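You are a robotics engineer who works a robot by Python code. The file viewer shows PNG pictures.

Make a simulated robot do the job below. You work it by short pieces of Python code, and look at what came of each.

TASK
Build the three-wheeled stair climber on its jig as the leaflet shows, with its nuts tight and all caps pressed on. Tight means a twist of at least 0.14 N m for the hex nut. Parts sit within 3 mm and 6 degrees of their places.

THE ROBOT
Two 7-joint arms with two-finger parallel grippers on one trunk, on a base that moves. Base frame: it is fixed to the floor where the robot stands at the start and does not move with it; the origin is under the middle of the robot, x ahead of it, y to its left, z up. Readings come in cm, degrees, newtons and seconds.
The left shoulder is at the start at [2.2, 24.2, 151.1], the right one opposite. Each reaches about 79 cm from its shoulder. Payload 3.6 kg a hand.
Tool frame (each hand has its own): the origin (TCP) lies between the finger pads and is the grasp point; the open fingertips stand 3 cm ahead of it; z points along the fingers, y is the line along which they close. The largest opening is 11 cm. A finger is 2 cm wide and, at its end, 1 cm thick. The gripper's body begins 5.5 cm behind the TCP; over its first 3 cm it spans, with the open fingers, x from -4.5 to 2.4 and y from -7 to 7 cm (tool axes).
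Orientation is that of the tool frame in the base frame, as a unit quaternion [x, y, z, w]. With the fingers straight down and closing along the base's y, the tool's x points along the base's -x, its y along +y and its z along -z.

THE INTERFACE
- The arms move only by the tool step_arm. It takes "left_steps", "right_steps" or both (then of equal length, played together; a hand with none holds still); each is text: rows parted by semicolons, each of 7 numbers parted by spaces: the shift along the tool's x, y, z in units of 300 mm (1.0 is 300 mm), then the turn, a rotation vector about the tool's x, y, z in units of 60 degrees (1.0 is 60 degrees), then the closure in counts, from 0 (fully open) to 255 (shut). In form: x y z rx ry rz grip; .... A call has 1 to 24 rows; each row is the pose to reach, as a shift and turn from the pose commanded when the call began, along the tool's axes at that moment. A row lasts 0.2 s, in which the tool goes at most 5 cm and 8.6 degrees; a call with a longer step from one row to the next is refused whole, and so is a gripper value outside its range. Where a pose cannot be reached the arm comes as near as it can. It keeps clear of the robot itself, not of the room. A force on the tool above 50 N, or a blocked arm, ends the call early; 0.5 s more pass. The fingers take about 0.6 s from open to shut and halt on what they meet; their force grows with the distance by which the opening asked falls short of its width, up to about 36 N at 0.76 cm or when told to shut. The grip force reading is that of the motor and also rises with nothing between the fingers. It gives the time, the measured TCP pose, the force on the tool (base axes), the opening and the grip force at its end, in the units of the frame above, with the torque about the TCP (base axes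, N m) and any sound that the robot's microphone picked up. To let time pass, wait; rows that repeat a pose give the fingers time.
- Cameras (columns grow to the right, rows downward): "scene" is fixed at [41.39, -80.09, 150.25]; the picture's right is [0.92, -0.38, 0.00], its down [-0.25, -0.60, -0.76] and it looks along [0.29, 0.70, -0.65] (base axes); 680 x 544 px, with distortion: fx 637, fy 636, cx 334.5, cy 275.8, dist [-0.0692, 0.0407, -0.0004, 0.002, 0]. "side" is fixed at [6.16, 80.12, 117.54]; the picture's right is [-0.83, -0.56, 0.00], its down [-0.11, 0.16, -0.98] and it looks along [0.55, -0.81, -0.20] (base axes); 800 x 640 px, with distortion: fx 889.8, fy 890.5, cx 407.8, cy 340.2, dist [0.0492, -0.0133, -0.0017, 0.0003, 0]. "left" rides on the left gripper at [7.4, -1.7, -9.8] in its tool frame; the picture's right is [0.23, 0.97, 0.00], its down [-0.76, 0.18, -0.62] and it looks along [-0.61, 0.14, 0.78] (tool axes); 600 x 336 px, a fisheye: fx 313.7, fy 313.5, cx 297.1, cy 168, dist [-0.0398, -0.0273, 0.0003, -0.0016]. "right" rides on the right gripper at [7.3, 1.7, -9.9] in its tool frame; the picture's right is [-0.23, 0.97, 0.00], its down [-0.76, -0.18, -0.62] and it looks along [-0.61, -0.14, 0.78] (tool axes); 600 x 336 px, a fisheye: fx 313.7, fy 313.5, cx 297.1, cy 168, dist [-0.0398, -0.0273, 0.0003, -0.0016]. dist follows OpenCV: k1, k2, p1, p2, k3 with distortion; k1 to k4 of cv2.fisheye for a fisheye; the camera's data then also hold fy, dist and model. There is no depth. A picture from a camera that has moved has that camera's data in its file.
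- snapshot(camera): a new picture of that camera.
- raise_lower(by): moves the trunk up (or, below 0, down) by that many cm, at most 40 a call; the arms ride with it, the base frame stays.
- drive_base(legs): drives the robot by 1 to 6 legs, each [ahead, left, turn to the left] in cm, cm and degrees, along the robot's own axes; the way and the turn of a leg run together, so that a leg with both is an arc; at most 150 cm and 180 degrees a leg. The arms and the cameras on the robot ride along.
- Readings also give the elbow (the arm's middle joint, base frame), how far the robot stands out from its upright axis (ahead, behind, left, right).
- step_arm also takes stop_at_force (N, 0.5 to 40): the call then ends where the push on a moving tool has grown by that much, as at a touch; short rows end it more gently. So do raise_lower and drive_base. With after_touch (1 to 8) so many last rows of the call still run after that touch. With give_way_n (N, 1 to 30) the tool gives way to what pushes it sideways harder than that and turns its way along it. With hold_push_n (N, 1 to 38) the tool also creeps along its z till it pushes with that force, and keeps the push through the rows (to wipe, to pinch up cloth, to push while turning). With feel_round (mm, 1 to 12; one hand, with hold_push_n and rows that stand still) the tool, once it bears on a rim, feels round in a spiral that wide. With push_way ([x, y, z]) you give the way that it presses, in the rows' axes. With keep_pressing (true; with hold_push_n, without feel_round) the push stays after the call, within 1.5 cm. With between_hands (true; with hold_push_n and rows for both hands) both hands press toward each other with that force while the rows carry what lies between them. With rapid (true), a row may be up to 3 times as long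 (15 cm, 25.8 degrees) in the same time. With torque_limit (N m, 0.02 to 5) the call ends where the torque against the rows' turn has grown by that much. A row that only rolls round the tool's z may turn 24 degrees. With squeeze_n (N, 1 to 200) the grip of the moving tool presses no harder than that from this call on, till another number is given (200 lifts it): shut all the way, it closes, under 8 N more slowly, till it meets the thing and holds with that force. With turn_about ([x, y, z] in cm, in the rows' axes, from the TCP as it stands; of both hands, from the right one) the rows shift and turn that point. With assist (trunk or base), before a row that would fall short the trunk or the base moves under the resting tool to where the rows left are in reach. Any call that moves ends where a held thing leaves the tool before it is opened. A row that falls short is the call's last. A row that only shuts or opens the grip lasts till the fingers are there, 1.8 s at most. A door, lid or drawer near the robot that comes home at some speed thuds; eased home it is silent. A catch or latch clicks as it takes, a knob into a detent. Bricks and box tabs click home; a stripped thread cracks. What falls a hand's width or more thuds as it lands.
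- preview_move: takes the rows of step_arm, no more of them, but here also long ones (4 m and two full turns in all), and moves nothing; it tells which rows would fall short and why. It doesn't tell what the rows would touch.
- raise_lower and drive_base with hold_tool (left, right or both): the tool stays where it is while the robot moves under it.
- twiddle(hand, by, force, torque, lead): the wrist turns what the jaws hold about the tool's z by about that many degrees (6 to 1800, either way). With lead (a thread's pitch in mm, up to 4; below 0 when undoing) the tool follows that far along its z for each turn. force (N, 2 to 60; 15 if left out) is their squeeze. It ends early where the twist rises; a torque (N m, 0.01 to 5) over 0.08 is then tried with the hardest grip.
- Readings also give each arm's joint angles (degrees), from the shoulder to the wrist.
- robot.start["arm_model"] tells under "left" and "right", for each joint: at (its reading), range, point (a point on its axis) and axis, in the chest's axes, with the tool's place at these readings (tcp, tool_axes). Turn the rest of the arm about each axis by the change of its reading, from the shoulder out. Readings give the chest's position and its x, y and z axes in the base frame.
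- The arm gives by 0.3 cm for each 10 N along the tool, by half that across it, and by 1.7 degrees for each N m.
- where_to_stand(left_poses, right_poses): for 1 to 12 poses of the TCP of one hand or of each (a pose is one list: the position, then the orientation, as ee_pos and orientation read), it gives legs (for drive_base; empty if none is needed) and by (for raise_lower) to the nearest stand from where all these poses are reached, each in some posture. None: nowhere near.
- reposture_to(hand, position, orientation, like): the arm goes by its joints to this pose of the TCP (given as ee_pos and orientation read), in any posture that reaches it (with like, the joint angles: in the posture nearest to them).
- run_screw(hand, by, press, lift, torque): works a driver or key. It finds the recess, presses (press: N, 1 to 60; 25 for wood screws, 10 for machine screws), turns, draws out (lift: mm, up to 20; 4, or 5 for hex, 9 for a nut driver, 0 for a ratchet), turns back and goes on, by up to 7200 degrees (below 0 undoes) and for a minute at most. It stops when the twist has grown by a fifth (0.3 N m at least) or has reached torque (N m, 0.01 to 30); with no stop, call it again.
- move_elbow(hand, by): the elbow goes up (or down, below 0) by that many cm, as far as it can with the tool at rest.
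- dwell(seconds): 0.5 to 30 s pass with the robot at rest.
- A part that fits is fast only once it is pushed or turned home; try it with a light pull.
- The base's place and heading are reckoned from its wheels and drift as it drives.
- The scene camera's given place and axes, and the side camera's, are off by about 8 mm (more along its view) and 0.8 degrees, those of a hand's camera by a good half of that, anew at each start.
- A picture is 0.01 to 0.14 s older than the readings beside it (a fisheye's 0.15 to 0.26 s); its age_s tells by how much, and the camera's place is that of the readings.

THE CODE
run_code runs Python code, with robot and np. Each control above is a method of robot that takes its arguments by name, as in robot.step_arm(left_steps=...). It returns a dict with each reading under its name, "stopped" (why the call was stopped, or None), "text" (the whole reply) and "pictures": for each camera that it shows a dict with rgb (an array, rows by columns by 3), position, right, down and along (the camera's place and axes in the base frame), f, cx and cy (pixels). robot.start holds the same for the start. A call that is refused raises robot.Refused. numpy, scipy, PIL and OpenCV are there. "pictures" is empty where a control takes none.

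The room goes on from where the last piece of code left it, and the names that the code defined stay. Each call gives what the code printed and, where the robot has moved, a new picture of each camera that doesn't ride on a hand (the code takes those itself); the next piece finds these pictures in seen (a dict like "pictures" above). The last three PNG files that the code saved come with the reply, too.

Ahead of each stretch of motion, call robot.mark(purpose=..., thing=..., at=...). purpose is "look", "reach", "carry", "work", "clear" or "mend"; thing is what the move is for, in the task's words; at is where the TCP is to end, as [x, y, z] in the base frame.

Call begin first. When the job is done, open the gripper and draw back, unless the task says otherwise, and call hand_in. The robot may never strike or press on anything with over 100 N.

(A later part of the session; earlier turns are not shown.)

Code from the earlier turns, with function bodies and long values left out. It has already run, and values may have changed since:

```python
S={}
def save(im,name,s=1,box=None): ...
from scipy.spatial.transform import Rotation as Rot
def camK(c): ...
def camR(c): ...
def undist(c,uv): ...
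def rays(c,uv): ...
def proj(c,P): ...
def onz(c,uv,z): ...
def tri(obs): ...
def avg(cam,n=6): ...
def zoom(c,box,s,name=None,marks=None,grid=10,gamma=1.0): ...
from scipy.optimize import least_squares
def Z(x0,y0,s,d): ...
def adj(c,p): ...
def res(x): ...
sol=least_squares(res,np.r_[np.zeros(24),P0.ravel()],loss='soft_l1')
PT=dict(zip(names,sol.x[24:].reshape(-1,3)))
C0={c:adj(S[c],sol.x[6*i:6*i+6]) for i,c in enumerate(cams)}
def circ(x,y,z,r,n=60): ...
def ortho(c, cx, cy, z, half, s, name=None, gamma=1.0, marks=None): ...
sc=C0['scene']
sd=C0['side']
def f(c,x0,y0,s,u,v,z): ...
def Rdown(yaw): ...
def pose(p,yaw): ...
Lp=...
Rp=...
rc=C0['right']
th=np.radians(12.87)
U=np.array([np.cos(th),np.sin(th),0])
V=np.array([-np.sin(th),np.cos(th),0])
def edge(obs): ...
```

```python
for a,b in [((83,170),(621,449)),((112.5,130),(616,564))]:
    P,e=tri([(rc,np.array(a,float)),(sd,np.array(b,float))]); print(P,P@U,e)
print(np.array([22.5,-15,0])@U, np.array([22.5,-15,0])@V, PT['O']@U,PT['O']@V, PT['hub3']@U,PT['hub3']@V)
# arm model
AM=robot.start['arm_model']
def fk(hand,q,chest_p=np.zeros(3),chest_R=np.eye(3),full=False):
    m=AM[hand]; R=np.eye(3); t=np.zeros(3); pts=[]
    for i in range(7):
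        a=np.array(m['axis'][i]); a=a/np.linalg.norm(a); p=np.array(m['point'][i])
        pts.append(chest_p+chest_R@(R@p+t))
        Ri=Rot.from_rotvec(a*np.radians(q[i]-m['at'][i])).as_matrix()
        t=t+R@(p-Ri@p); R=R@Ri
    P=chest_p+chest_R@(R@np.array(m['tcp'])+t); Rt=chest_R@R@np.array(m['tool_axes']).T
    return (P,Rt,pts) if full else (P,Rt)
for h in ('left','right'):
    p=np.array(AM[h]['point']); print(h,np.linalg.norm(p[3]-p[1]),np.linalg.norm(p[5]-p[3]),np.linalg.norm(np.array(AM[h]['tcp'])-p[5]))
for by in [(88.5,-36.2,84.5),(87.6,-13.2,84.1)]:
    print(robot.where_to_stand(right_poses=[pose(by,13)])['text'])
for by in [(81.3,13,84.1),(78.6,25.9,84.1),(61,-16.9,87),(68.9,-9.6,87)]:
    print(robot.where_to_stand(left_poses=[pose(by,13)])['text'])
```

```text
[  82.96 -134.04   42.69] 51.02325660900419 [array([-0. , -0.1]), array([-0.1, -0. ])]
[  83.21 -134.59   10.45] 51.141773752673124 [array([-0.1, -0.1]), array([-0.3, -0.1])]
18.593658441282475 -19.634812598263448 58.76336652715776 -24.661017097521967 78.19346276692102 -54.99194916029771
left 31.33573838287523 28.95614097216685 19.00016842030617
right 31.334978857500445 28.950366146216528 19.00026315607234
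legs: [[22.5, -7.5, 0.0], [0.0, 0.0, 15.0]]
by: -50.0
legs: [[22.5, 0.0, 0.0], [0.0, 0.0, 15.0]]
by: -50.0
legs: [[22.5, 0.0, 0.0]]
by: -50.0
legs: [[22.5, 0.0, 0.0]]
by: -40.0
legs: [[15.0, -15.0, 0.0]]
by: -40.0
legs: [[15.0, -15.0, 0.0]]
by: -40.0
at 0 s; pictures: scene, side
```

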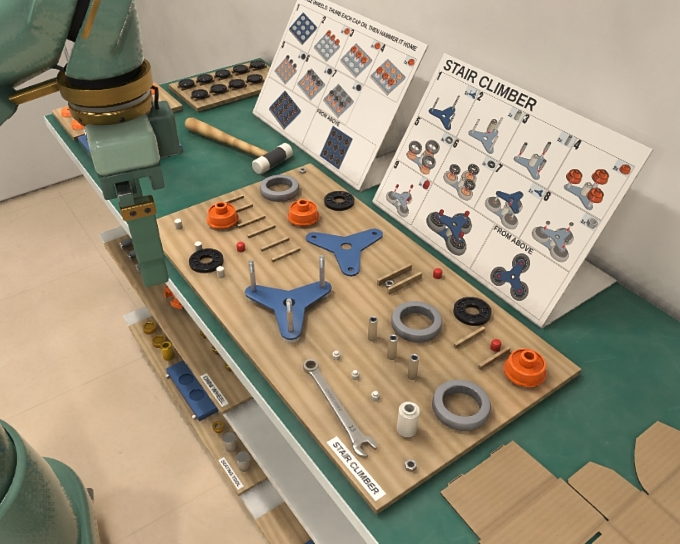

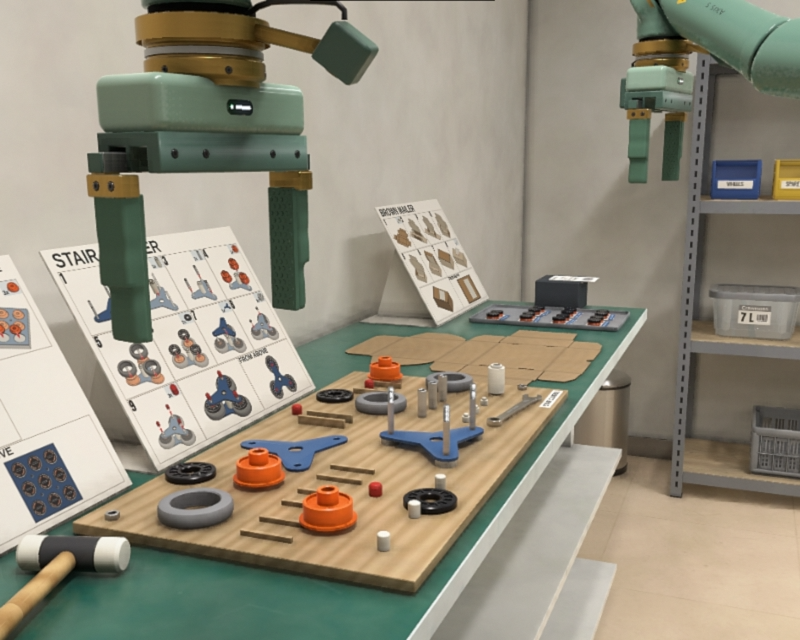

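```python
LAST=dict(robot.start)
def upd(r,show=True,hands=('left','right')):
    LAST.update({k:v for k,v in r.items() if k!='pictures'})
    if show:
        print('t',r.get('time_s'),'stopped:',r.get('stopped'))
        for h in hands:
            if h+'_ee_pos' in r:
                R=Rot.from_quat(r[h+'_orientation']); e=(R*Rot.from_quat([0,1,0,0]).inv()).as_euler('xyz',degrees=True)
                print(' ',h,r[h+'_ee_pos'],'rpy',np.round(e,2),'F',r[h+'_force'],'T',r[h+'_torque'],'open',r[h+'_opening'],'gf',r[h+'_grip_force'],'elb',r[h+'_elbow'],'q',r[h+'_joint angles'])
        known=('time_s','left_','right_','trunk travel','robot x','stands out','chest')
        ex=[l for l in r['text'].split('\n') if not l.startswith(known)]
        if ex: print('  ',ex)
    return r
robot.mark(purpose='reach',thing='white spacer',at=[69.0,-38.3,86.0])
r=upd(robot.raise_lower(by=-10))
r=upd(robot.raise_lower(by=-27,hold_tool='both'))
print(r['text'])
```

```text
t 1.8 stopped: None
  left [43.11, 44.73, 101.66] rpy [0. 0. 0.] F [0.5, -0.1, 0.7] T [0.01, 0.0, 0.02] open 11.0 gf 0.1 elb [14.63, 48.1, 125.3] q [31.1, 53.2, -36.5, 79.4, 90.6, -101.1, 43.1]
  right [43.74, -30.41, 107.44] rpy [ 0.    0.   -0.11] F [0.0, -0.3, 0.6] T [0.04, 0.01, -0.02] open 10.98 gf 0.0 elb [19.57, -17.96, 115.47] q [29.8, -13.2, 25.4, 97.5, 83.3, 160.4, 79.2]
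t 2.4 stopped: None
  left [43.28, 44.7, 101.26] rpy [0.   0.11 0.11] F [0.3, -0.2, -0.9] T [0.01, -0.02, -0.01] open 11.0 gf 0.2 elb [14.72, 47.98, 124.93] q [31.7, 53.9, -37.5, 79.9, 91.2, -100.8, 43.5]
  right [43.75, -30.51, 107.51] rpy [ 0.    0.   -0.11] F [0.8, 0.3, -0.4] T [-0.02, 0.0, 0.03] open 10.98 gf 0.0 elb [20.18, -17.82, 115.43] q [30.5, -14.0, 26.2, 97.9, 81.5, 160.9, 77.6]
   ['right hand out of reach, approached as far as the arm can: row 1']
time_s: 2.4
left_ee_pos: [43.28, 44.7, 101.26]
left_orientation: [-0.001, 1.0, 0.0, -0.001]
left_force: [0.3, -0.2, -0.9]
left_torque: [0.01, -0.02, -0.01]
left_opening: 11.0
left_grip_force: 0.2
left_joint angles: [31.7, 53.9, -37.5, 79.9, 91.2, -100.8, 43.5]
left_elbow: [14.72, 47.98, 124.93]
right_ee_pos: [43.75, -30.51, 107.51]
right_orientation: [0.001, 1.0, 0.0, 0.0]
right_force: [0.8, 0.3, -0.4]
right_torque: [-0.02, 0.0, 0.03]
right_opening: 10.98
right_grip_force: 0.0
right_joint angles: [30.5, -14.0, 26.2, 97.9, 81.5, 160.9, 77.6]
right_elbow: [20.18, -17.82, 115.43]
right hand out of reach, approached as far as the arm can: row 1
trunk travel left (down, up): [-52.1, 24.2]
robot x, y, heading: [-0.52, -0.13, 0.1]
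stands out: [49.1, 28.3, 55.7, 37.5]
chest position: [0.81, -0.01, 140.9]
chest axes: [[0.9998, 0.0, -0.0216], [0.0, 1.0, -0.0002], [0.0216, 0.0002, 0.9998]]
at 2 s; pictures: scene, side
```

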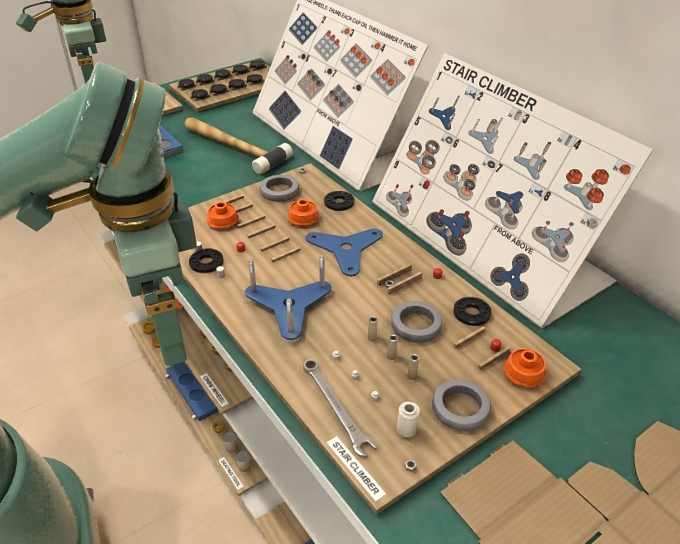

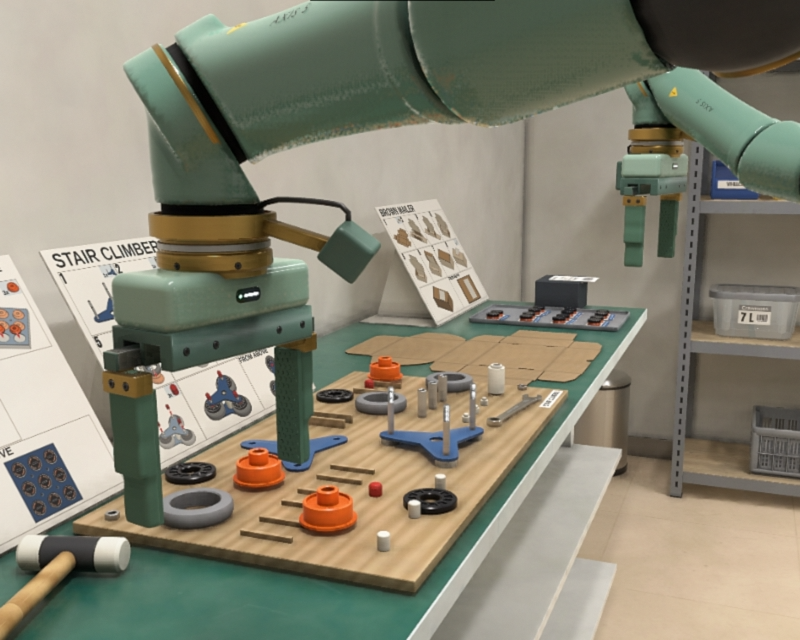

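```python
def chest(r=None):
    r=r or LAST
    R=np.array(r['chest axes']).T; U_,_,Vt=np.linalg.svd(R)
    return np.array(r['chest position'],float),U_@Vt
for h in ('left','right'):
    P,Rt,pts=fk(h,LAST[h+'_joint angles'],*chest(),full=True); print(h,P,LAST[h+'_ee_pos'],pts[3],LAST[h+'_elbow'])
def ik(hand,p,R,q0,cp,cR,elb_z=None,w=0.0):
    rng=np.array(AM[hand]['range'])
    def f(q):
        P,Rt,pts=fk(hand,q,cp,cR,True)
        r=[P-p,Rot.from_matrix(Rt@R.as_matrix().T).as_rotvec()*30,(q-q0)*1e-4]
        if elb_z is not None: r.append([(pts[3][2]-elb_z)*0.02])
        return np.concatenate(r)
    s=least_squares(f,np.clip(q0,rng[:,0]+.1,rng[:,1]-.1),bounds=(rng[:,0],rng[:,1]))
    P,Rt,pts=fk(hand,s.x,cp,cR,True)
    return s.x,np.linalg.norm(s.fun[:6]),pts[3]
cp,cR=chest()
for ez in (116,120,124,128,132,136):
    print(ez,ik('right',np.array(LAST['right_ee_pos']),Rdown(0),np.array(LAST['right_joint angles']),cp,cR,ez))
# planned stand
def stand(u,v,z,pitch=3):
    return U*(u+1.5)+V*v+np.array([0,0,z]),(Rot.from_euler('z',12.87,degrees=True)*Rot.from_euler('y',pitch,degrees=True)).as_matrix()
cp2,cR2=stand(23,-22,114)
for h,q0,ps in [('right',[40,60,-40,70,120,100,40],[(69,-38.3,86),(88.5,-36.2,84.5),(87.6,-13.2,84.1),(62.8,-11,87),(58.6,-6.4,90),(61,-16.9,97)]),('right',[40,60,-40,70,-60,-100,40],[(69,-38.3,86),(88.5,-36.2,84.5),(87.6,-13.2,84.1),(62.8,-11,87),(58.6,-6.4,90),(61,-16.9,97)]),('left',LAST['left_joint angles'],[(59.2,15.3,84.5),(81.3,13,84.1),(78.6,25.9,84.1),(53.6,5.1,84.1),(61,-16.9,87),(68.9,-9.6,97)])]:
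    for p in ps:
        print(h,p,*ik(h,np.array(p),Rdown(13),np.array(q0,float),cp2,cR2,106))
```

```text
left [ 43.14  44.72 101.35] [43.28, 44.7, 101.26] [ 14.8   48.31 124.98] [14.72, 47.98, 124.93]
right [ 43.65 -30.55 107.39] [43.75, -30.51, 107.51] [ 19.99 -17.9  115.49] [20.18, -17.82, 115.43]
116 (array([ 31.72, -15.83,  28.35,  97.72,  81.55, 157.69,  78.43]), np.float64(4.2052579102790767e-07), array([ 20.39, -17.02, 116.  ]))
120 (array([ 36.7 , -23.  ,  38.17,  97.72,  82.14, 144.23,  81.54]), np.float64(0.0006218893987137556), array([ 21.7 , -13.67, 118.26]))
124 (array([ 36.71, -23.  ,  38.17,  97.72,  82.13, 144.23,  81.54]), np.float64(0.0020500480957304223), array([ 21.7 , -13.67, 118.26]))
128 (array([ 36.71, -23.  ,  38.17,  97.72,  82.13, 144.23,  81.54]), np.float64(0.0034785573941075875), array([ 21.7 , -13.67, 118.26]))
132 (array([ 36.72, -23.  ,  38.18,  97.71,  82.13, 144.22,  81.54]), np.float64(0.00490752592631432), array([ 21.7 , -13.67, 118.26]))
136 (array([ 36.72, -23.  ,  38.18,  97.71,  82.13, 144.22,  81.54]), np.float64(0.006336846758958011), array([ 21.7 , -13.67, 118.26]))
right (69, -38.3, 86) [ 22.59  44.48 -17.85 122.28 164.   160.8  147.52] 0.004765023360694924 [ 50.82 -57.54  93.29]
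right (88.5, -36.2, 84.5) [ 76.77 -21.71  80.87  65.87  71.99 104.68 103.52] 4.349833917579265e-06 [ 62.34 -24.04 105.98]
right (87.6, -13.2, 84.1) [ 65.91 -23.    28.76  37.4  104.9  116.93 143.07] 0.0031862400803612163 [ 60.17 -22.45 102.88]
right (62.8, -11, 87) [ 44.95   9.34 -53.23 106.89 150.87 164.   172.  ] 2.5414734724758 [ 58.25 -36.91  91.91]
right (58.6, -6.4, 90) [ 44.87   0.21 -54.24 103.1  147.08 164.   172.  ] 5.884526655421236 [ 57.11 -32.03  91.82]
right (61, -16.9, 97) [ 49.81  21.95 -47.82 120.93 164.   164.   172.  ] 8.630523444106059 [ 60.67 -43.43  94.99]
right (69, -38.3, 86) [  55.8    66.7   -64.48  122.27  108.41 -109.03   87.31] 6.554614416173603e-06 [ 54.41 -63.28 106.  ]
right (88.5, -36.2, 84.5) [  76.78  -21.71   80.88   65.88  -42.12 -104.68  -10.6 ] 5.227934587853274e-06 [ 62.35 -24.04 105.98]
right (87.6, -13.2, 84.1) [  65.92  -23.     28.79   37.4     3.24 -116.92   41.42] 0.003197096223906831 [ 60.18 -22.45 102.88]
right (62.8, -11, 87) [  77.77   18.83  -88.45  109.03  111.63 -111.59  126.03] 6.962117971758628e-06 [ 66.37 -39.72 106.  ]
right (58.6, -6.4, 90) [  11.76  -23.    -35.3   109.22   57.14 -164.    102.75] 8.544022619358552 [ 39.46 -24.27  86.55]
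right (61, -16.9, 97) [   1.76  -23.    -26.03  131.84   42.12 -164.     77.23] 14.041624761120309 [ 35.05 -25.66  85.65]
left (59.2, 15.3, 84.5) [  68.9    54.44  -81.07  117.38  105.83 -104.99   95.55] 2.983750794945203e-06 [ 38.43  35.31 105.99]
left (81.3, 13, 84.1) [  76.86   14.64  -76.79   47.59  105.08 -103.93   64.48] 2.584123960309669e-06 [ 53.27  19.65 105.99]
left (78.6, 25.9, 84.1) [  75.34   27.51  -72.6    47.56  105.07 -103.93   51.  ] 2.6972196361203526e-06 [ 49.79  25.84 105.99]
left (53.6, 5.1, 84.1) [  74.57   43.68  -93.78  130.6   101.91 -104.36  120.97] 4.526678868833258e-06 [ 43.63  32.13 105.99]
left (61, -16.9, 87) [  78.27   -0.67  -90.42   96.78  111.71 -111.61  133.8 ] 4.028975454262001e-06 [ 55.41  11.51 106.  ]
left (68.9, -9.6, 97) [  76.11    3.05  -65.37   88.54  130.34 -146.79  137.39] 9.950779630008421e-06 [ 55.06  13.78 106.01]
at 2 s; pictures: none, as the robot has not moved
```

```python
cp,cR=chest()
tgt=np.array([36,-31,102.])
for ez in (122,126,130,134):
    print(ez,*ik('right',tgt,Rdown(0),np.array([30,55,-40,95,90,-100,50.]),cp,cR,ez))
qT=ik('right',tgt,Rdown(0),np.array([30,55,-40,95,90,-100,50.]),cp,cR,130)[0]
q0=np.array(LAST['right_joint angles'])
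for s in np.linspace(0,1,11):
    P,Rt,pts=fk('right',q0+(qT-q0)*s,cp,cR,True); print(P,Rt[:,2],pts[3])
```

```text
122 [  21.48   51.17  -38.35  109.76   88.44 -111.74   75.46] 1.462337110980464e-06 [ 12.15 -47.37 122.  ]
126 [ 33.66  57.77 -55.85 109.76  89.08 -99.95  75.72] 1.455406023707903e-06 [ 14.15 -49.31 126.  ]
130 [ 50.46  61.44 -77.6  109.76  89.62 -88.58  75.85] 2.406329798160296e-06 [ 16.34 -50.25 129.99]
134 [  69.84   61.48 -101.89  109.75   90.15  -77.15   75.88] 3.2472401048071167e-06 [ 18.73 -50.26 133.98]
[ 43.65 -30.55 107.39] [ 0.  0. -1.] [ 19.99 -17.9  115.49]
[ 46.23 -39.73 114.93] [ 0.08 -0.54 -0.84] [ 21.29 -21.48 115.77]
[ 49.67 -44.57 126.55] [ 0.24 -0.88 -0.4 ] [ 22.28 -25.07 116.4 ]
[ 52.91 -42.74 138.97] [ 0.42 -0.89  0.16] [ 22.95 -28.64 117.34]
[ 55.21 -34.58 147.89] [ 0.56 -0.56  0.61] [ 23.26 -32.16 118.57]
[ 56.17 -23.08 149.95] [ 0.64 -0.03  0.77] [ 23.18 -35.6  120.03]
[ 55.6  -12.7  144.23] [0.65 0.5  0.57] [ 22.69 -38.93 121.72]
[ 53.29  -7.51 132.65] [0.59 0.8  0.11] [ 21.77 -42.11 123.59]
[ 49.09  -9.58 119.13] [ 0.44  0.79 -0.43] [ 20.41 -45.1  125.61]
[ 43.13 -18.32 107.93] [ 0.23  0.47 -0.85] [ 18.6  -47.83 127.76]
[ 36. -31. 102.] [-0.  0. -1.] [ 16.34 -50.25 129.99]
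at 2 s; pictures: none, as the robot has not moved
```

```python
qT=ik('right',tgt,Rdown(0),np.array([30,55,-40,95,90,-100,50.]),cp,cR,127)[0]
robot.mark(purpose='reach',thing='white spacer',at=[69.0,-38.3,86.0])
try:
    r=upd(robot.reposture_to(hand='right',position=[36,-31,102.],orientation=[0,1,0,0],like=[float(v) for v in qT]))
except robot.Refused as e: print('refused',e)
```

```text
t 7.7 stopped: None
  left [43.29, 44.66, 101.24] rpy [0.   0.11 0.  ] F [-1.5, -0.2, 0.5] T [0.0, 0.02, 0.03] open 11.0 gf 0.1 elb [14.89, 48.46, 124.54] q [31.8, 54.0, -37.5, 80.1, 91.4, -101.0, 43.7]
  right [36.0, -31.16, 101.99] rpy [ 0.11  0.   -0.23] F [0.6, 0.3, -0.3] T [-0.03, 0.01, -0.03] open 10.98 gf 0.0 elb [14.8, -49.83, 127.21] q [38.8, 59.7, -62.5, 110.1, 89.5, -96.1, 75.8]
at 8 s; pictures: scene, side
```

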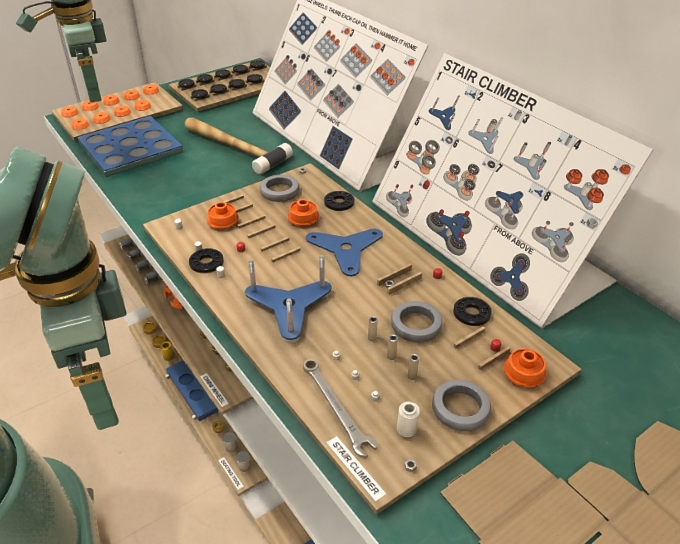

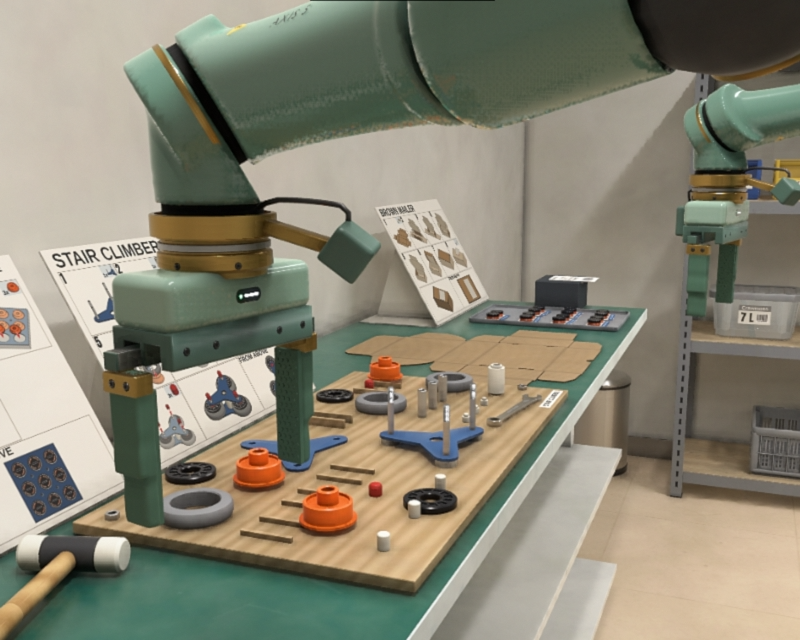

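```python
S1={'scene':avg('scene',4)}
r=upd(robot.raise_lower(by=-27,hold_tool='both'))
print(r['stands out'],r['chest position'],r['chest axes'],r['robot x, y, heading'],r['trunk travel left (down, up)'])
```

```text
t 12.2 stopped: None
  left [43.1, 44.78, 101.32] rpy [0. 0. 0.] F [-0.1, 0.1, 0.1] T [0.0, -0.02, -0.04] open 11.0 gf 0.1 elb [17.78, 54.28, 111.24] q [69.0, 77.2, -40.3, 106.7, 143.3, -141.0, 81.0]
  right [35.97, -31.01, 102.01] rpy [ 0.11 -0.11 -0.23] F [0.5, -0.4, 0.8] T [0.01, 0.0, -0.01] open 10.98 gf 0.1 elb [20.09, -53.39, 112.32] q [86.1, 74.0, -56.4, 134.1, 151.1, -135.2, 111.0]
[48.2, 28.3, 61.0, 60.5] [6.98, 0.07, 114.0] [[0.9813, 0.0, -0.1926], [0.0, 1.0, 0.0], [0.1926, 0.0, 0.9813]] [-0.52, -0.13, 0.1] [-25.1, 51.2]
at 12 s; pictures: scene, side
```

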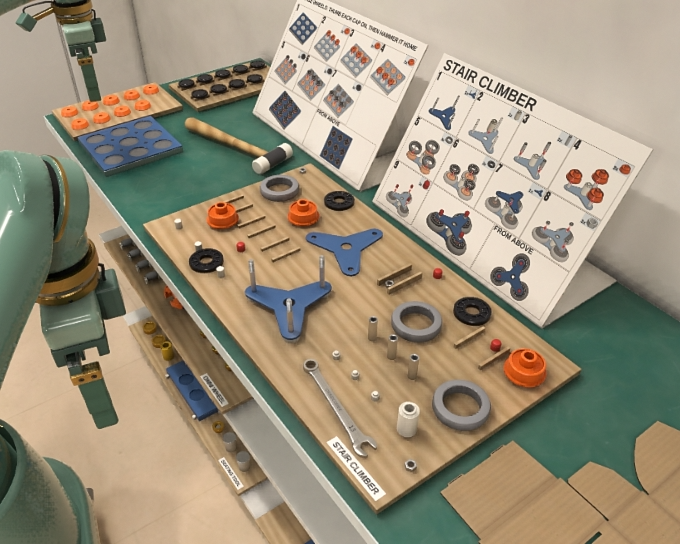

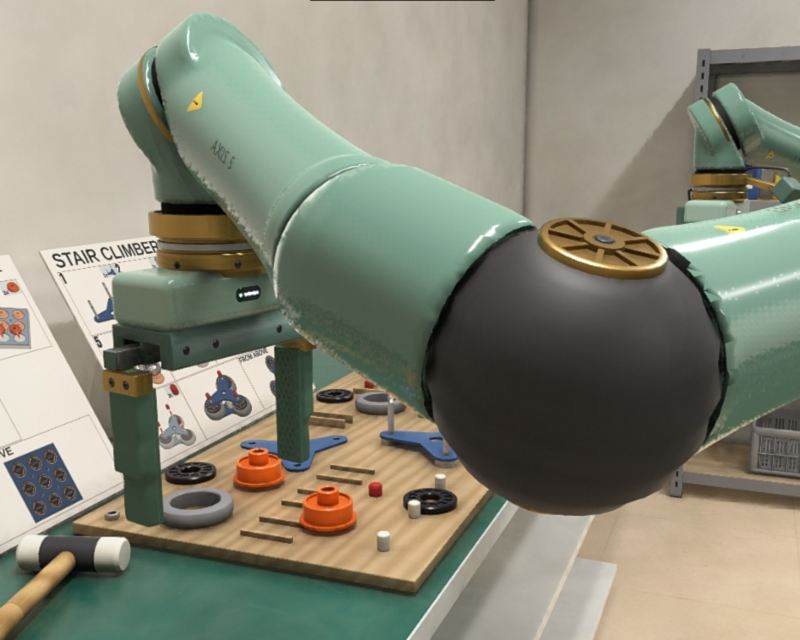

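```python
def stand(u,v,z=114,fw=7.5,pitch=11.1):
    return U*(u+fw)+V*v+np.array([0,0,z]),(Rot.from_euler('z',12.87,degrees=True)*Rot.from_euler('y',pitch,degrees=True)).as_matrix()
for u0,v0 in [(17,-22)]:
  cp2,cR2=stand(u0,v0)
  for h,ps in [('right',[(69,-38.3,86),(67,-43.2,84),(88.5,-36.2,84.5),(87.6,-13.2,84.1),(87.6,-13.2,94),(62.8,-11,87),(58.6,-6.4,90),(58.6,-6.4,97),(61,-16.9,97),(68.9,-9.6,97)]),('left',[(59.2,15.3,84.5),(81.3,13,84.1),(78.6,25.9,84.1),(53.6,5.1,84.1),(61,-16.9,87),(61,-16.9,97),(58.6,-6.4,97),(68.9,-9.6,97)])]:
    for p in ps:
        q,e,el=ik(h,np.array(p),Rdown(13),np.array([70,50,-70,100,110,-110,95.]),cp2,cR2,108)
        print(h,p,q.round(0),round(e,2),el)
tp=U*17+V*-22; print(tp, tp[:2]-np.array([-0.52,-0.13]))
```

```text
right (69, -38.3, 86) [  75.   68.  -77.  122.  108. -103.   86.] 0.0 [ 54.99 -63.45 108.  ]
right (67, -43.2, 84) [ 59.  77. -65. 125. 103. -98.  77.] 0.0 [ 50.43 -66.4  108.  ]
right (88.5, -36.2, 84.5) [ 88.  41. -86.  66. 113. -98.  55.] 0.0 [ 64.3  -51.43 107.99]
right (87.6, -13.2, 84.1) [ 91.   4. -91.  38. 115. -97.  63.] 0.0 [ 65.96 -31.79 107.99]
right (87.6, -13.2, 94) [  88.    3.  -54.   45.  101. -130.   79.] 0.0 [ 65.96 -31.76 108.01]
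right (62.8, -11, 87) [  91.   19.  -93.  109.  112. -106.  124.] 0.0 [ 66.85 -39.59 108.  ]
right (58.6, -6.4, 90) [  91.    9.  -89.  108.  118. -114.  136.] 0.0 [ 66.46 -34.24 108.  ]
right (58.6, -6.4, 97) [  89.    7.  -75.  108.  134. -136.  150.] 0.0 [ 66.26 -33.14 108.01]
right (61, -16.9, 97) [  88.   27.  -72.  124.  137. -135.  145.] 0.0 [ 66.44 -44.18 108.01]
right (68.9, -9.6, 97) [  89.   14.  -71.   97.  131. -137.  130.] 0.0 [ 66.8  -37.34 108.01]
left (59.2, 15.3, 84.5) [ 85.  55. -90. 117. 106. -99.  94.] 0.0 [ 39.02  35.56 108.  ]
left (81.3, 13, 84.1) [ 91.  15. -90.  48. 114. -97.  62.] 0.0 [ 53.64  20.01 107.99]
left (78.6, 25.9, 84.1) [ 89.  28. -88.  48. 114. -97.  49.] 0.0 [ 50.07  26.27 107.99]
left (53.6, 5.1, 84.1) [  89.   43. -100.  131.  101.  -99.  120.] 0.0 [ 44.43  32.12 108.  ]
left (61, -16.9, 87) [  91.   -1.  -94.   97.  113. -105.  132.] 0.0 [ 55.88  11.53 108.  ]
left (61, -16.9, 97) [  89.   -3.  -75.   99.  132. -137.  150.] 0.0 [ 55.99  10.47 108.01]
left (58.6, -6.4, 97) [  89.   17.  -74.  117.  136. -136.  149.] 0.0 [ 53.25  20.91 108.01]
left (68.9, -9.6, 97) [  89.    5.  -71.   88.  129. -137.  132.] 0.0 [ 55.35  14.7  108.01]
[ 21.47 -17.66   0.  ] [ 21.99 -17.53]
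at 12 s; pictures: none, as the robot has not moved
```

```python
robot.mark(purpose='reach',thing='white spacer',at=[69.0,-38.3,86.0])
r=upd(robot.drive_base(legs=[[20.4,-19.85,12.8]]))
print(r['stands out'],r['chest position'],r['robot x, y, heading'])
VW=[]  # hand camera views
def view(hand,n=None,tag=''):
    n=n or (24 if hand=='right' else 8)
    p=avg(hand,n); p['hand']=hand; p['tag']=tag
    p['tcp']=np.array(LAST[hand+'_ee_pos'],float); p['Rt']=Rot.from_quat(LAST[hand+'_orientation']).as_matrix(); p['open']=LAST[hand+'_opening']
    VW.append(p); print('view',len(VW)-1,hand,tag,p['position'],p['tcp']); return p
v=view('right',tag='after drive'); zoom(v,(0,0,600,336),2.5,'a.png',grid=20)
v=view('left',tag='after drive'); zoom(v,(0,0,600,336),2.5,'b.png',grid=20)
```

```text
t 15.2 stopped: None
  left [54.56, 35.57, 101.31] rpy [-0.1   0.13 13.1 ] F [0.1, -0.3, -0.6] T [-0.03, -0.02, -0.01] open 11.0 gf 0.0 elb [27.61, 38.79, 110.76] q [68.9, 77.1, -40.3, 106.7, 143.2, -140.9, 81.0]
  right [64.78, -39.73, 102.0] rpy [ 0.24  0.09 12.86] F [-0.6, 0.3, 0.3] T [0.0, -0.01, -0.01] open 10.98 gf 0.2 elb [54.11, -65.54, 112.34] q [85.9, 74.0, -56.4, 134.0, 150.9, -135.1, 110.8]
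[48.2, 32.2, 61.1, 60.5] [29.5, -16.06, 114.1] [22.67, -17.68, 13.0]
view 0 right after drive [ 57.28 -39.65 111.82] [ 64.78 -39.73 102.  ]
view 1 left after drive [ 47.73  32.17 111.2 ] [ 54.56  35.57 101.31]
at 15 s; pictures: scene, side, a.png, b.png
```

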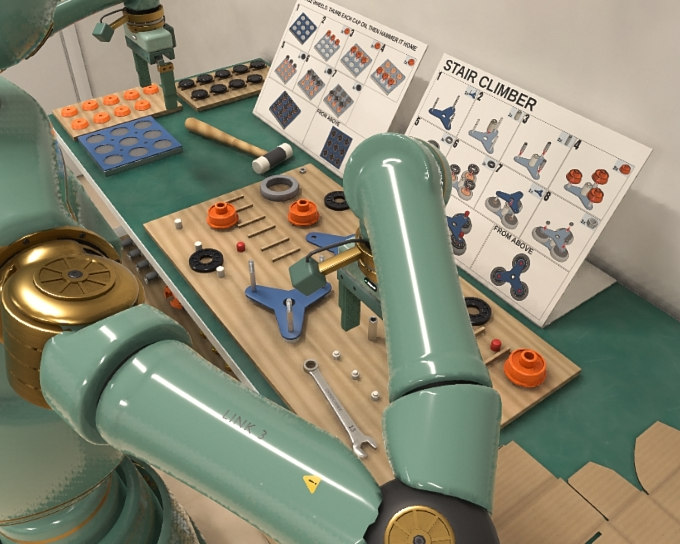

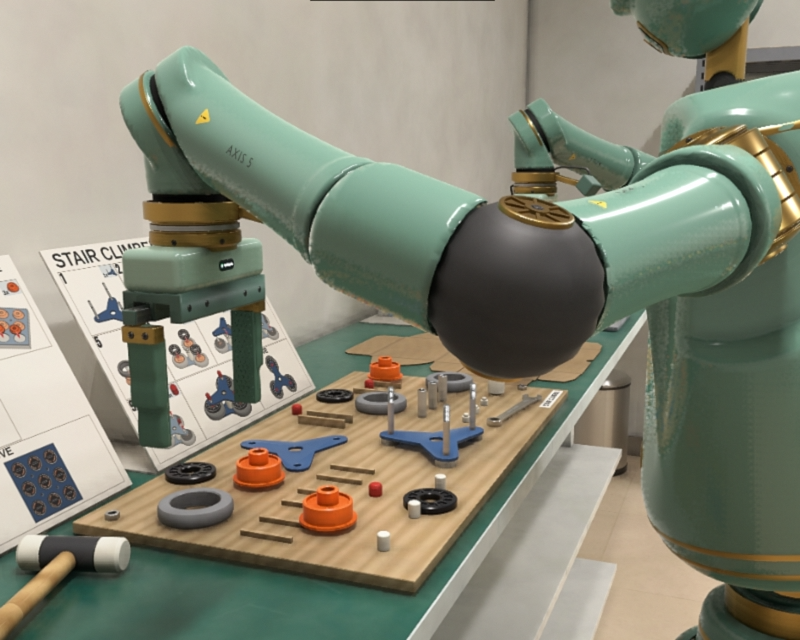

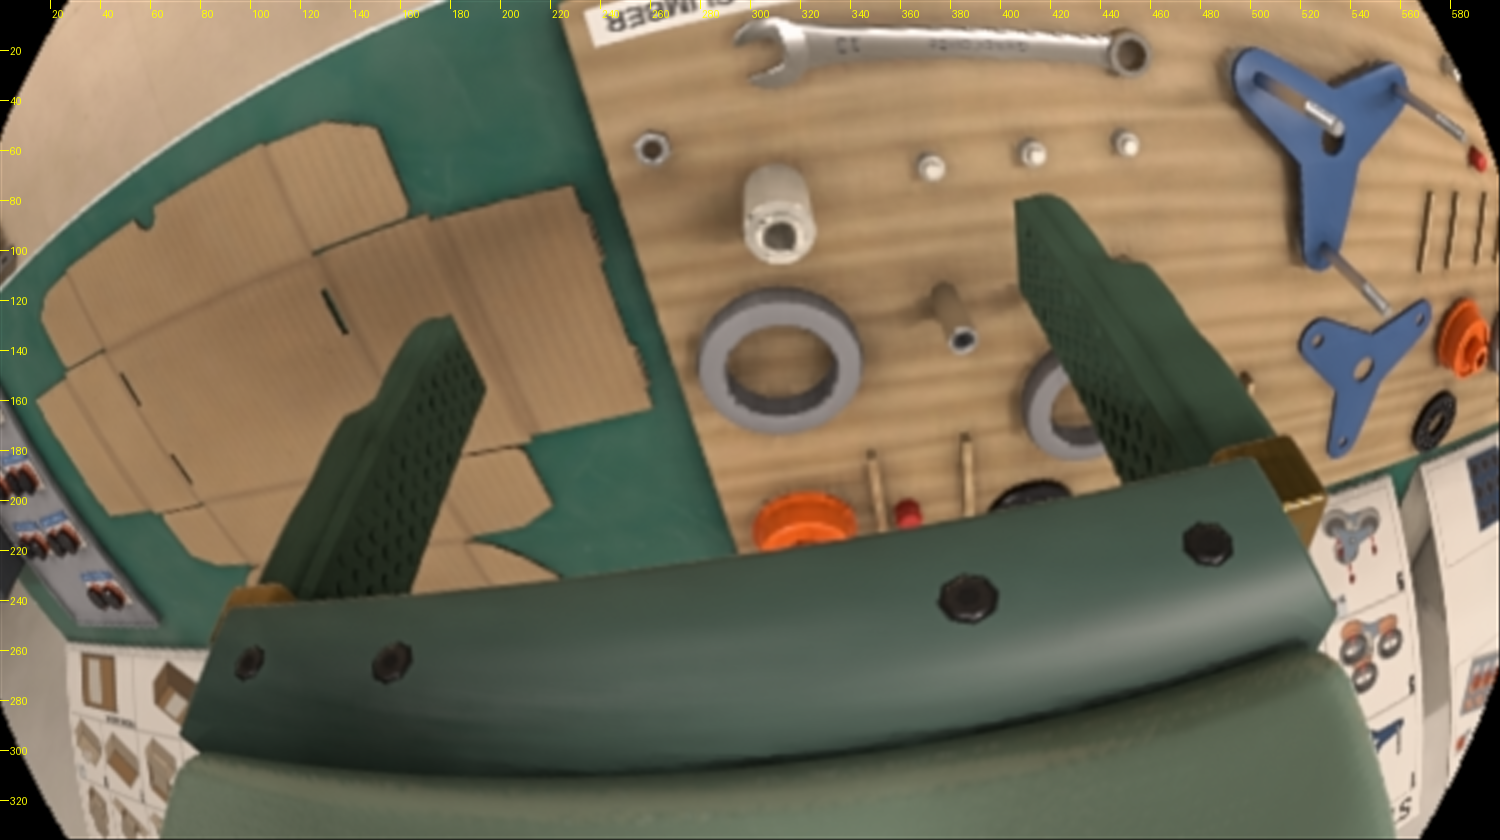

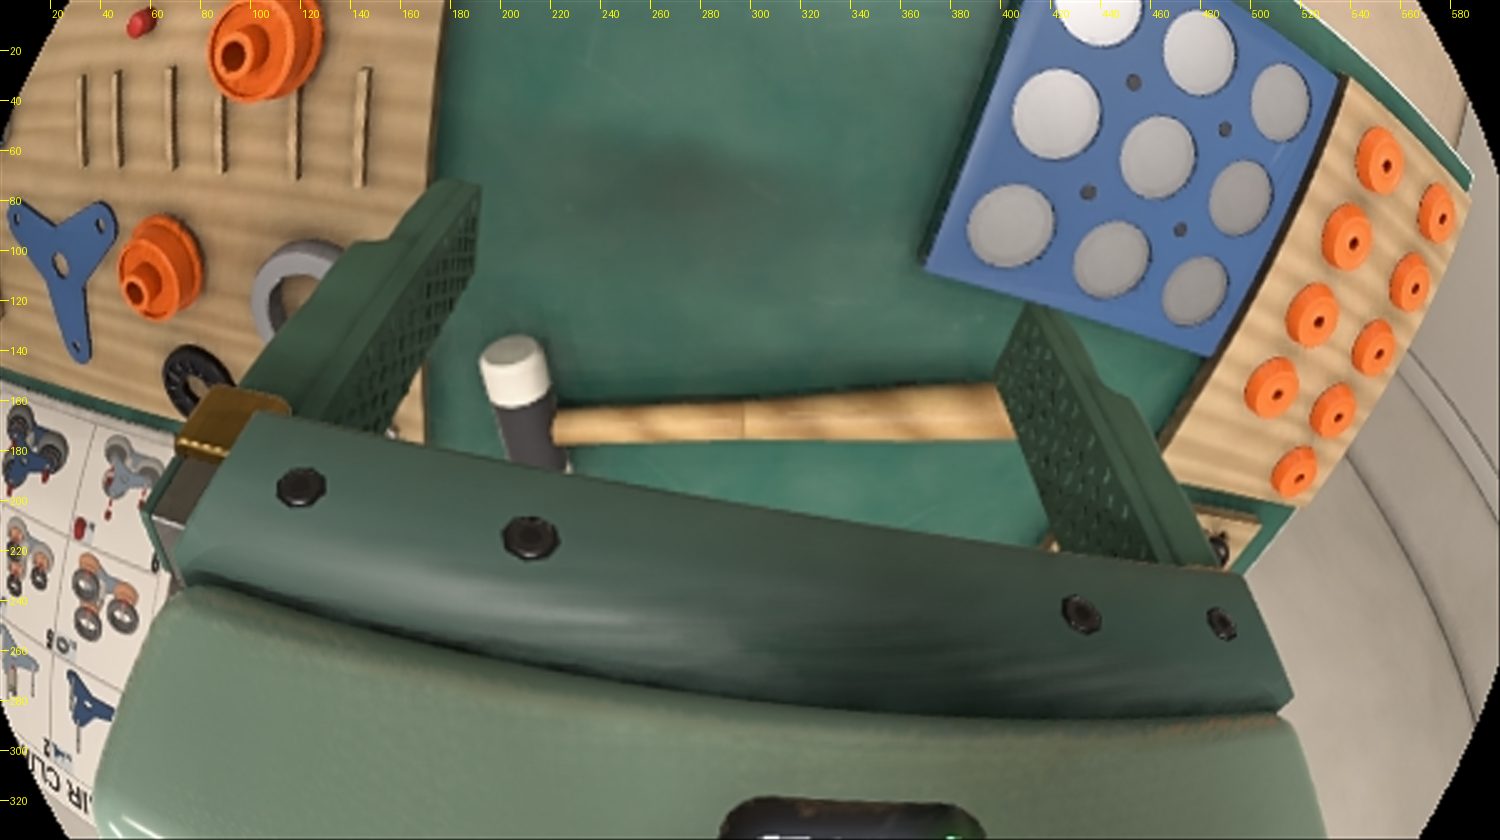

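```python
from scipy.spatial.transform import Slerp
CMD={h:[np.array(LAST[h+'_ee_pos'],float),Rot.from_quat(LAST[h+'_orientation'])] for h in ('left','right')}
GR={'left':0,'right':0}
def cnt(w): return int(round(np.clip(255*(1-w/11.0),0,255)))
def asR(y): return y if isinstance(y,Rot) else Rdown(y)
def rowtxt(hand,poses):
    p0,R0=CMD[hand]; out=[]
    for p,R,g in poses:
        d=R0.inv().apply(np.asarray(p)-p0)/30; w=np.degrees((R0.inv()*R).as_rotvec())/60
        out.append(' '.join('%.5f'%v for v in np.r_[d,w])+' %d'%g)
    return '; '.join(out)
def plan(hand,wps,vmax=4.0,wmax=7.5,blend=3.0,n=None,vend=None):
    """wps: (pos, yaw|Rot|None, grip counts|None); smooth rounded path, eased at both ends"""
    P=[CMD[hand][0]];R=[CMD[hand][1]];G=[GR[hand]]
    for p,y,g in wps:
        P.append(np.asarray(p,float)); R.append(R[-1] if y is None else asR(y)); G.append(G[-1] if g is None else g)
    P=np.array(P); L=np.linalg.norm(np.diff(P,axis=0),axis=1); m=len(L)
    ts=np.linspace(0,m,200*m+1); sl=Slerp(np.arange(m+1),Rot.concatenate(R))
    X=np.c_[[np.interp(ts,np.arange(m+1),P[:,i]) for i in range(3)]].T
    for k in range(1,m):
        if min(L[k-1],L[k])<1e-6: continue
        b=min(blend,0.5*L[k-1],0.5*L[k]); a0=b/L[k-1]; a1=b/L[k]
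        A=P[k]+(P[k-1]-P[k])*a0; B=P[k]+(P[k+1]-P[k])*a1
        i=(ts>=k-a0)&(ts<=k+a1); s=np.where(ts[i]<k,0.5-0.5*(k-ts[i])/a0,0.5+0.5*(ts[i]-k)/a1)[:,None]
        X[i]=(1-s)**2*A+2*s*(1-s)*P[k]+s**2*B
    Rs=sl(ts); Gs=np.interp(ts,np.arange(m+1),G)
    ds=np.maximum(np.linalg.norm(np.diff(X,axis=0),axis=1)/vmax,np.degrees((Rs[:-1].inv()*Rs[1:]).magnitude())/wmax)+1e-7
    s=np.r_[0,np.cumsum(ds)]; tot=s[-1]
    N=n or min(24,max(2,int(np.ceil(tot+2.5))))
    w=np.minimum(1,np.minimum((np.arange(N)+1)/2.4,(N-np.arange(N))/3.2)); w=np.cumsum(w)/w.sum()
    tt=np.clip(np.interp(w*tot,s,ts),0,m); tt[-1]=m
    return [(np.array([np.interp(t,ts,X[:,i]) for i in range(3)]),sl(t),int(round(np.interp(t,ts,Gs)))) for t in tt]
def sync(hand):
    CMD[hand]=[np.array(LAST[hand+'_ee_pos'],float),Rot.from_quat(LAST[hand+'_orientation'])]
def run(plans,check=True,**kw):
    args={h+'_steps':rowtxt(h,ps) for h,ps in plans.items()}
    if check:
        t=robot.preview_move(**args)['text']
        if 'short' in t and 'no row' not in t.lower() or check=='show': print('PREVIEW',t)
    r=robot.step_arm(**args,**kw); upd(r,hands=tuple(plans))
    for h,ps in plans.items():
        CMD[h]=[np.array(ps[-1][0],float),ps[-1][1]]; GR[h]=ps[-1][2]
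        print('   meas-cmd',np.array(LAST[h+'_ee_pos'])-CMD[h][0])
    return r
def preview(plans): print(robot.preview_move(**{h+'_steps':rowtxt(h,ps) for h,ps in plans.items()})['text'])
ps=plan('right',[((69,-38.3,91),13,cnt(5))]); preview({'right':ps}); print([p[0] for p in ps])
v=VW[0]
vv=adj(v,sol.x[12:18]*0)
ks=['sp','nut3','sl3','sp1','sp2','sp3','Ct','Cb','Bt','Bb','Ab','P1','P2','P3','Pc','l1','hub2']
zoom(v,(230,0,420,190),6,'a.png',marks=[proj(vv,PT[k]) for k in ks])
zoom(v,(420,0,600,190),6,'b.png',marks=[proj(vv,PT[k]) for k in ks])
```

```text
every row is in reach
[array([ 65.21, -39.59, 100.89]), array([ 66.06, -39.3 ,  98.67]), array([ 67.08, -38.95,  96.  ]), array([ 68.04, -38.62,  93.5 ]), array([ 68.68, -38.41,  91.83]), array([ 69. , -38.3,  91. ])]
at 15 s; pictures: scene, side, a.png, b.png
```

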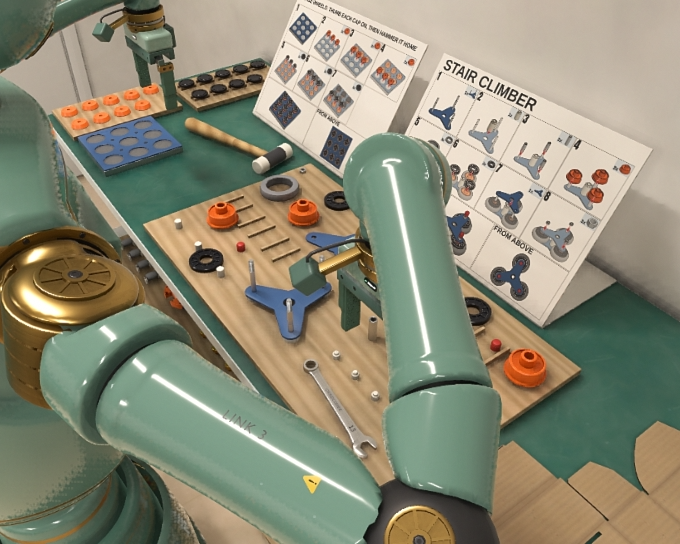

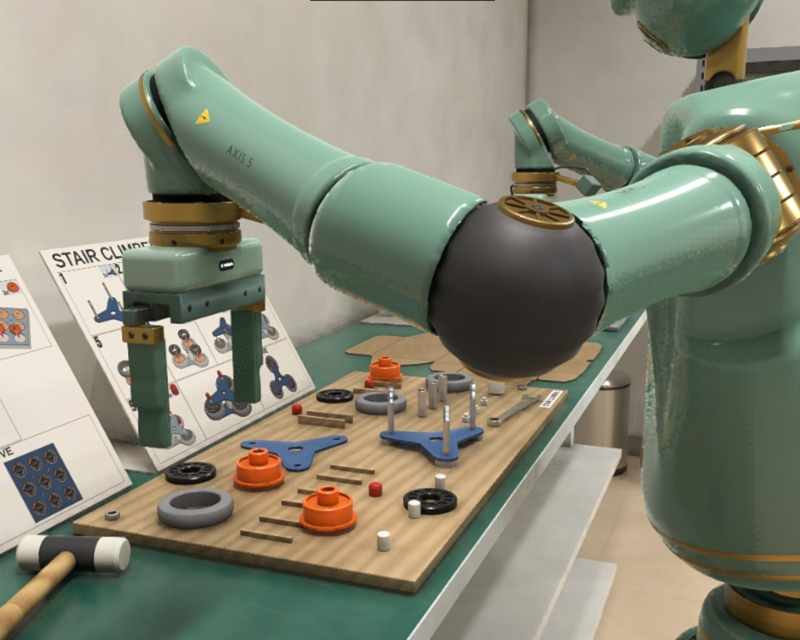

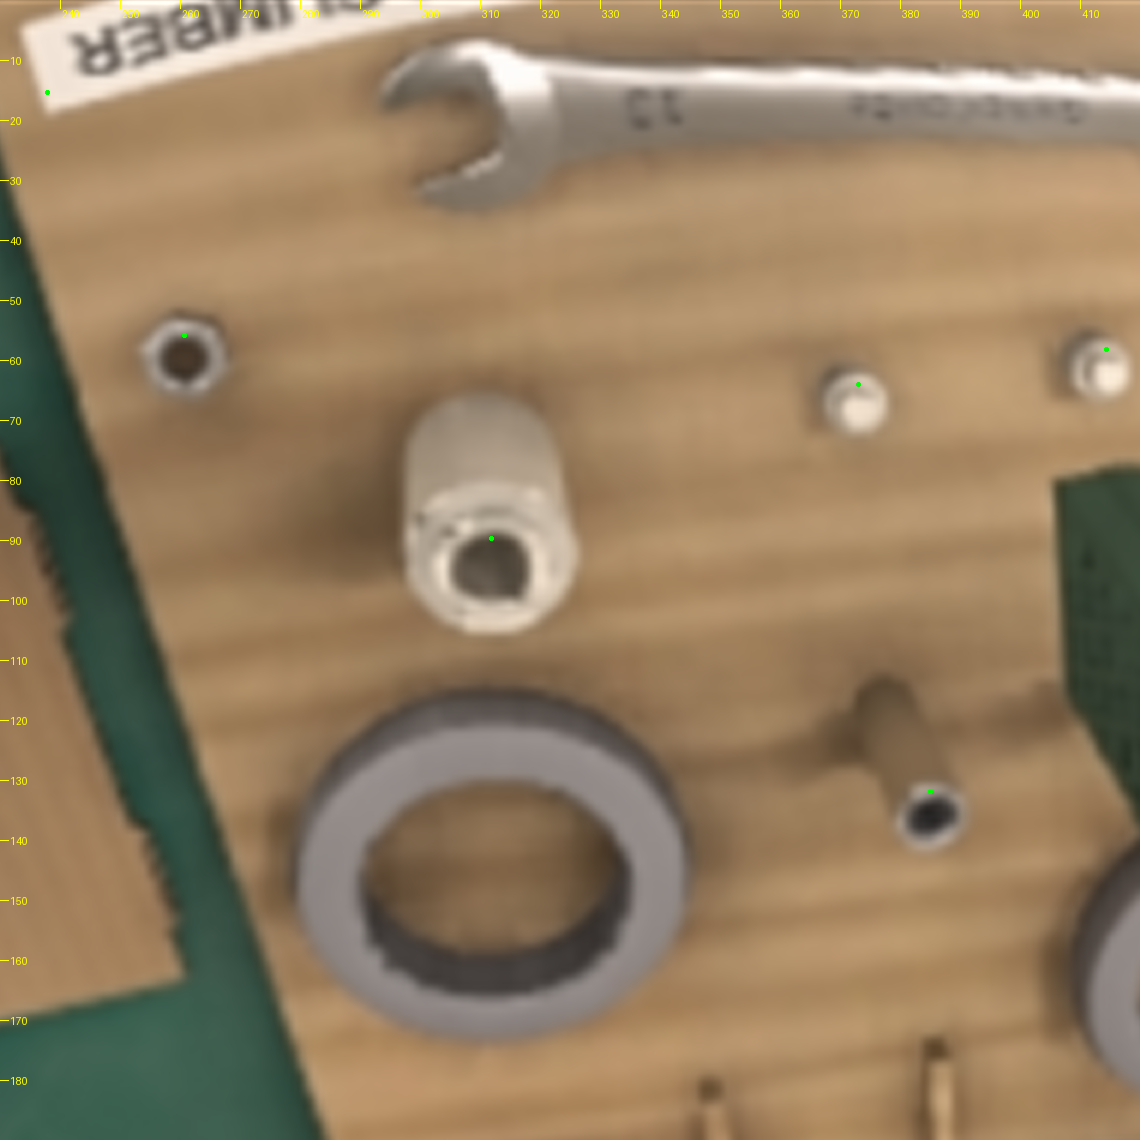

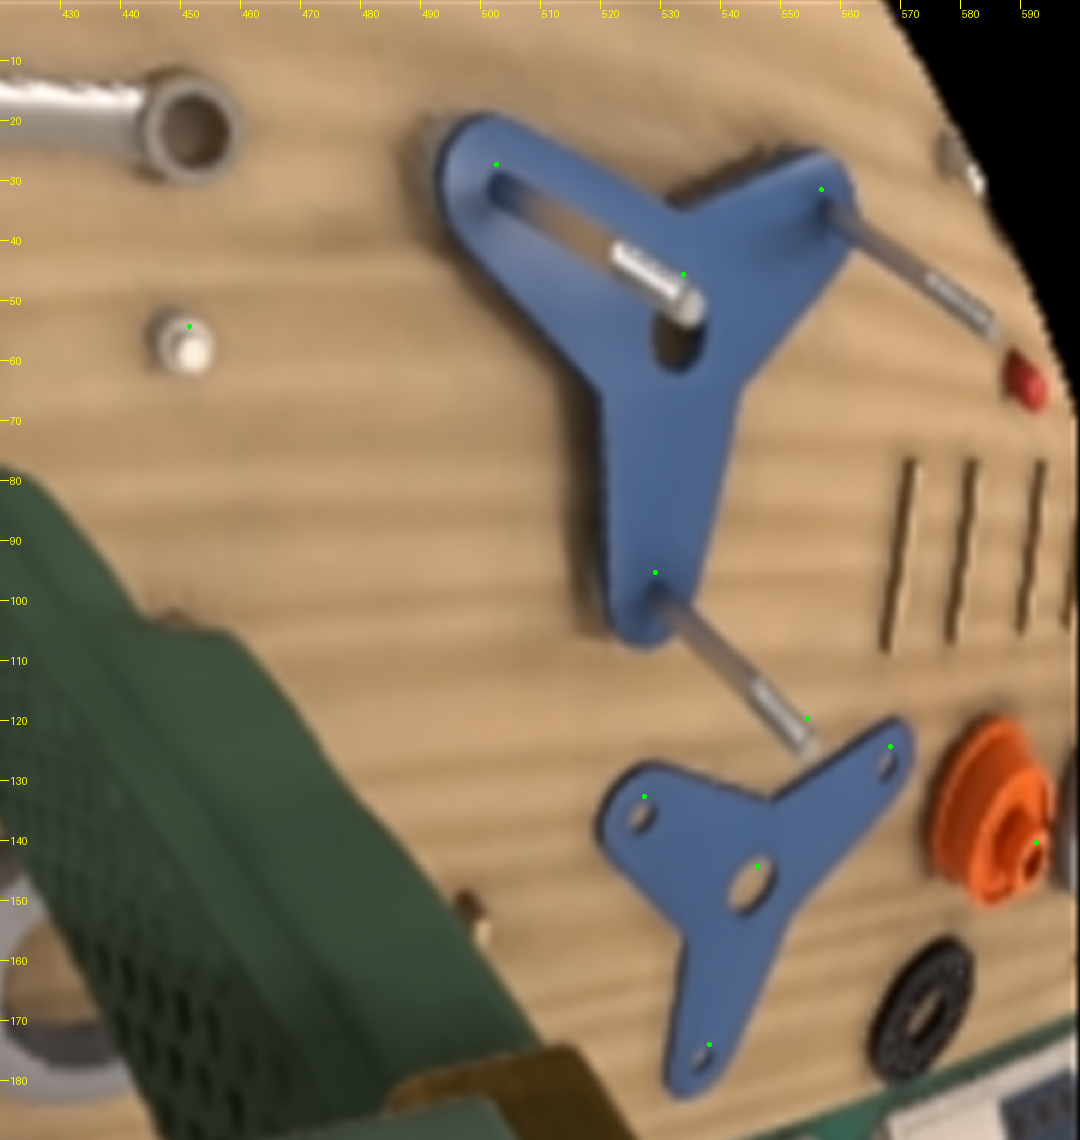

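```python
OB={}  # (view index) -> {name: uv}
OB[0]={**Z(230,0,6,dict(sp=(490,567),nut3=(185,358),sl3=(930,815),sp3=(860,411),sp2=(1109,374),l1=(47,115),l2=(18,29))),
       **Z(420,0,6,dict(sp1=(193,354),Ct=(687,306),Cb=(503,187),Bt=(812,747),Bb=(659,593),At=(995,331),Ab=(826,207),P3=(642,817),P1=(886,765),P2=(703,1058),Pc=(752,885),hub2=(1031,861)))}
robot.mark(purpose='reach',thing='white spacer',at=[69.2,-38.2,86.0])
r=run({'right':plan('right',[((69.2,-38.2,90.5),13,cnt(5))])})
v=view('right',tag='above spacer'); zoom(v,(0,0,600,336),2.5,'a.png',grid=20)
zoom(v,(200,20,420,230),6,'b.png')
zoom(VW[1],(0,0,200,190),6,'c.png')
```

```text
t 16.9 stopped: None
  right [69.13, -38.25, 90.44] rpy [-0.1   0.13 12.86] F [0.5, 0.9, -0.4] T [-0.01, 0.02, 0.01] open 4.97 gf 0.0 elb [55.34, -63.35, 105.98] q [65.1, 66.9, -56.8, 125.5, 119.9, -120.3, 95.1]
   ["right joints allow a turn about the tool's z of: [80.0, -290.0]"]
   meas-cmd [-0.07 -0.05 -0.06]
view 2 right above spacer [ 61.8 -38.1 100.3] [ 69.13 -38.25  90.44]
at 17 s; pictures: scene, side, a.png, b.png, c.png
```

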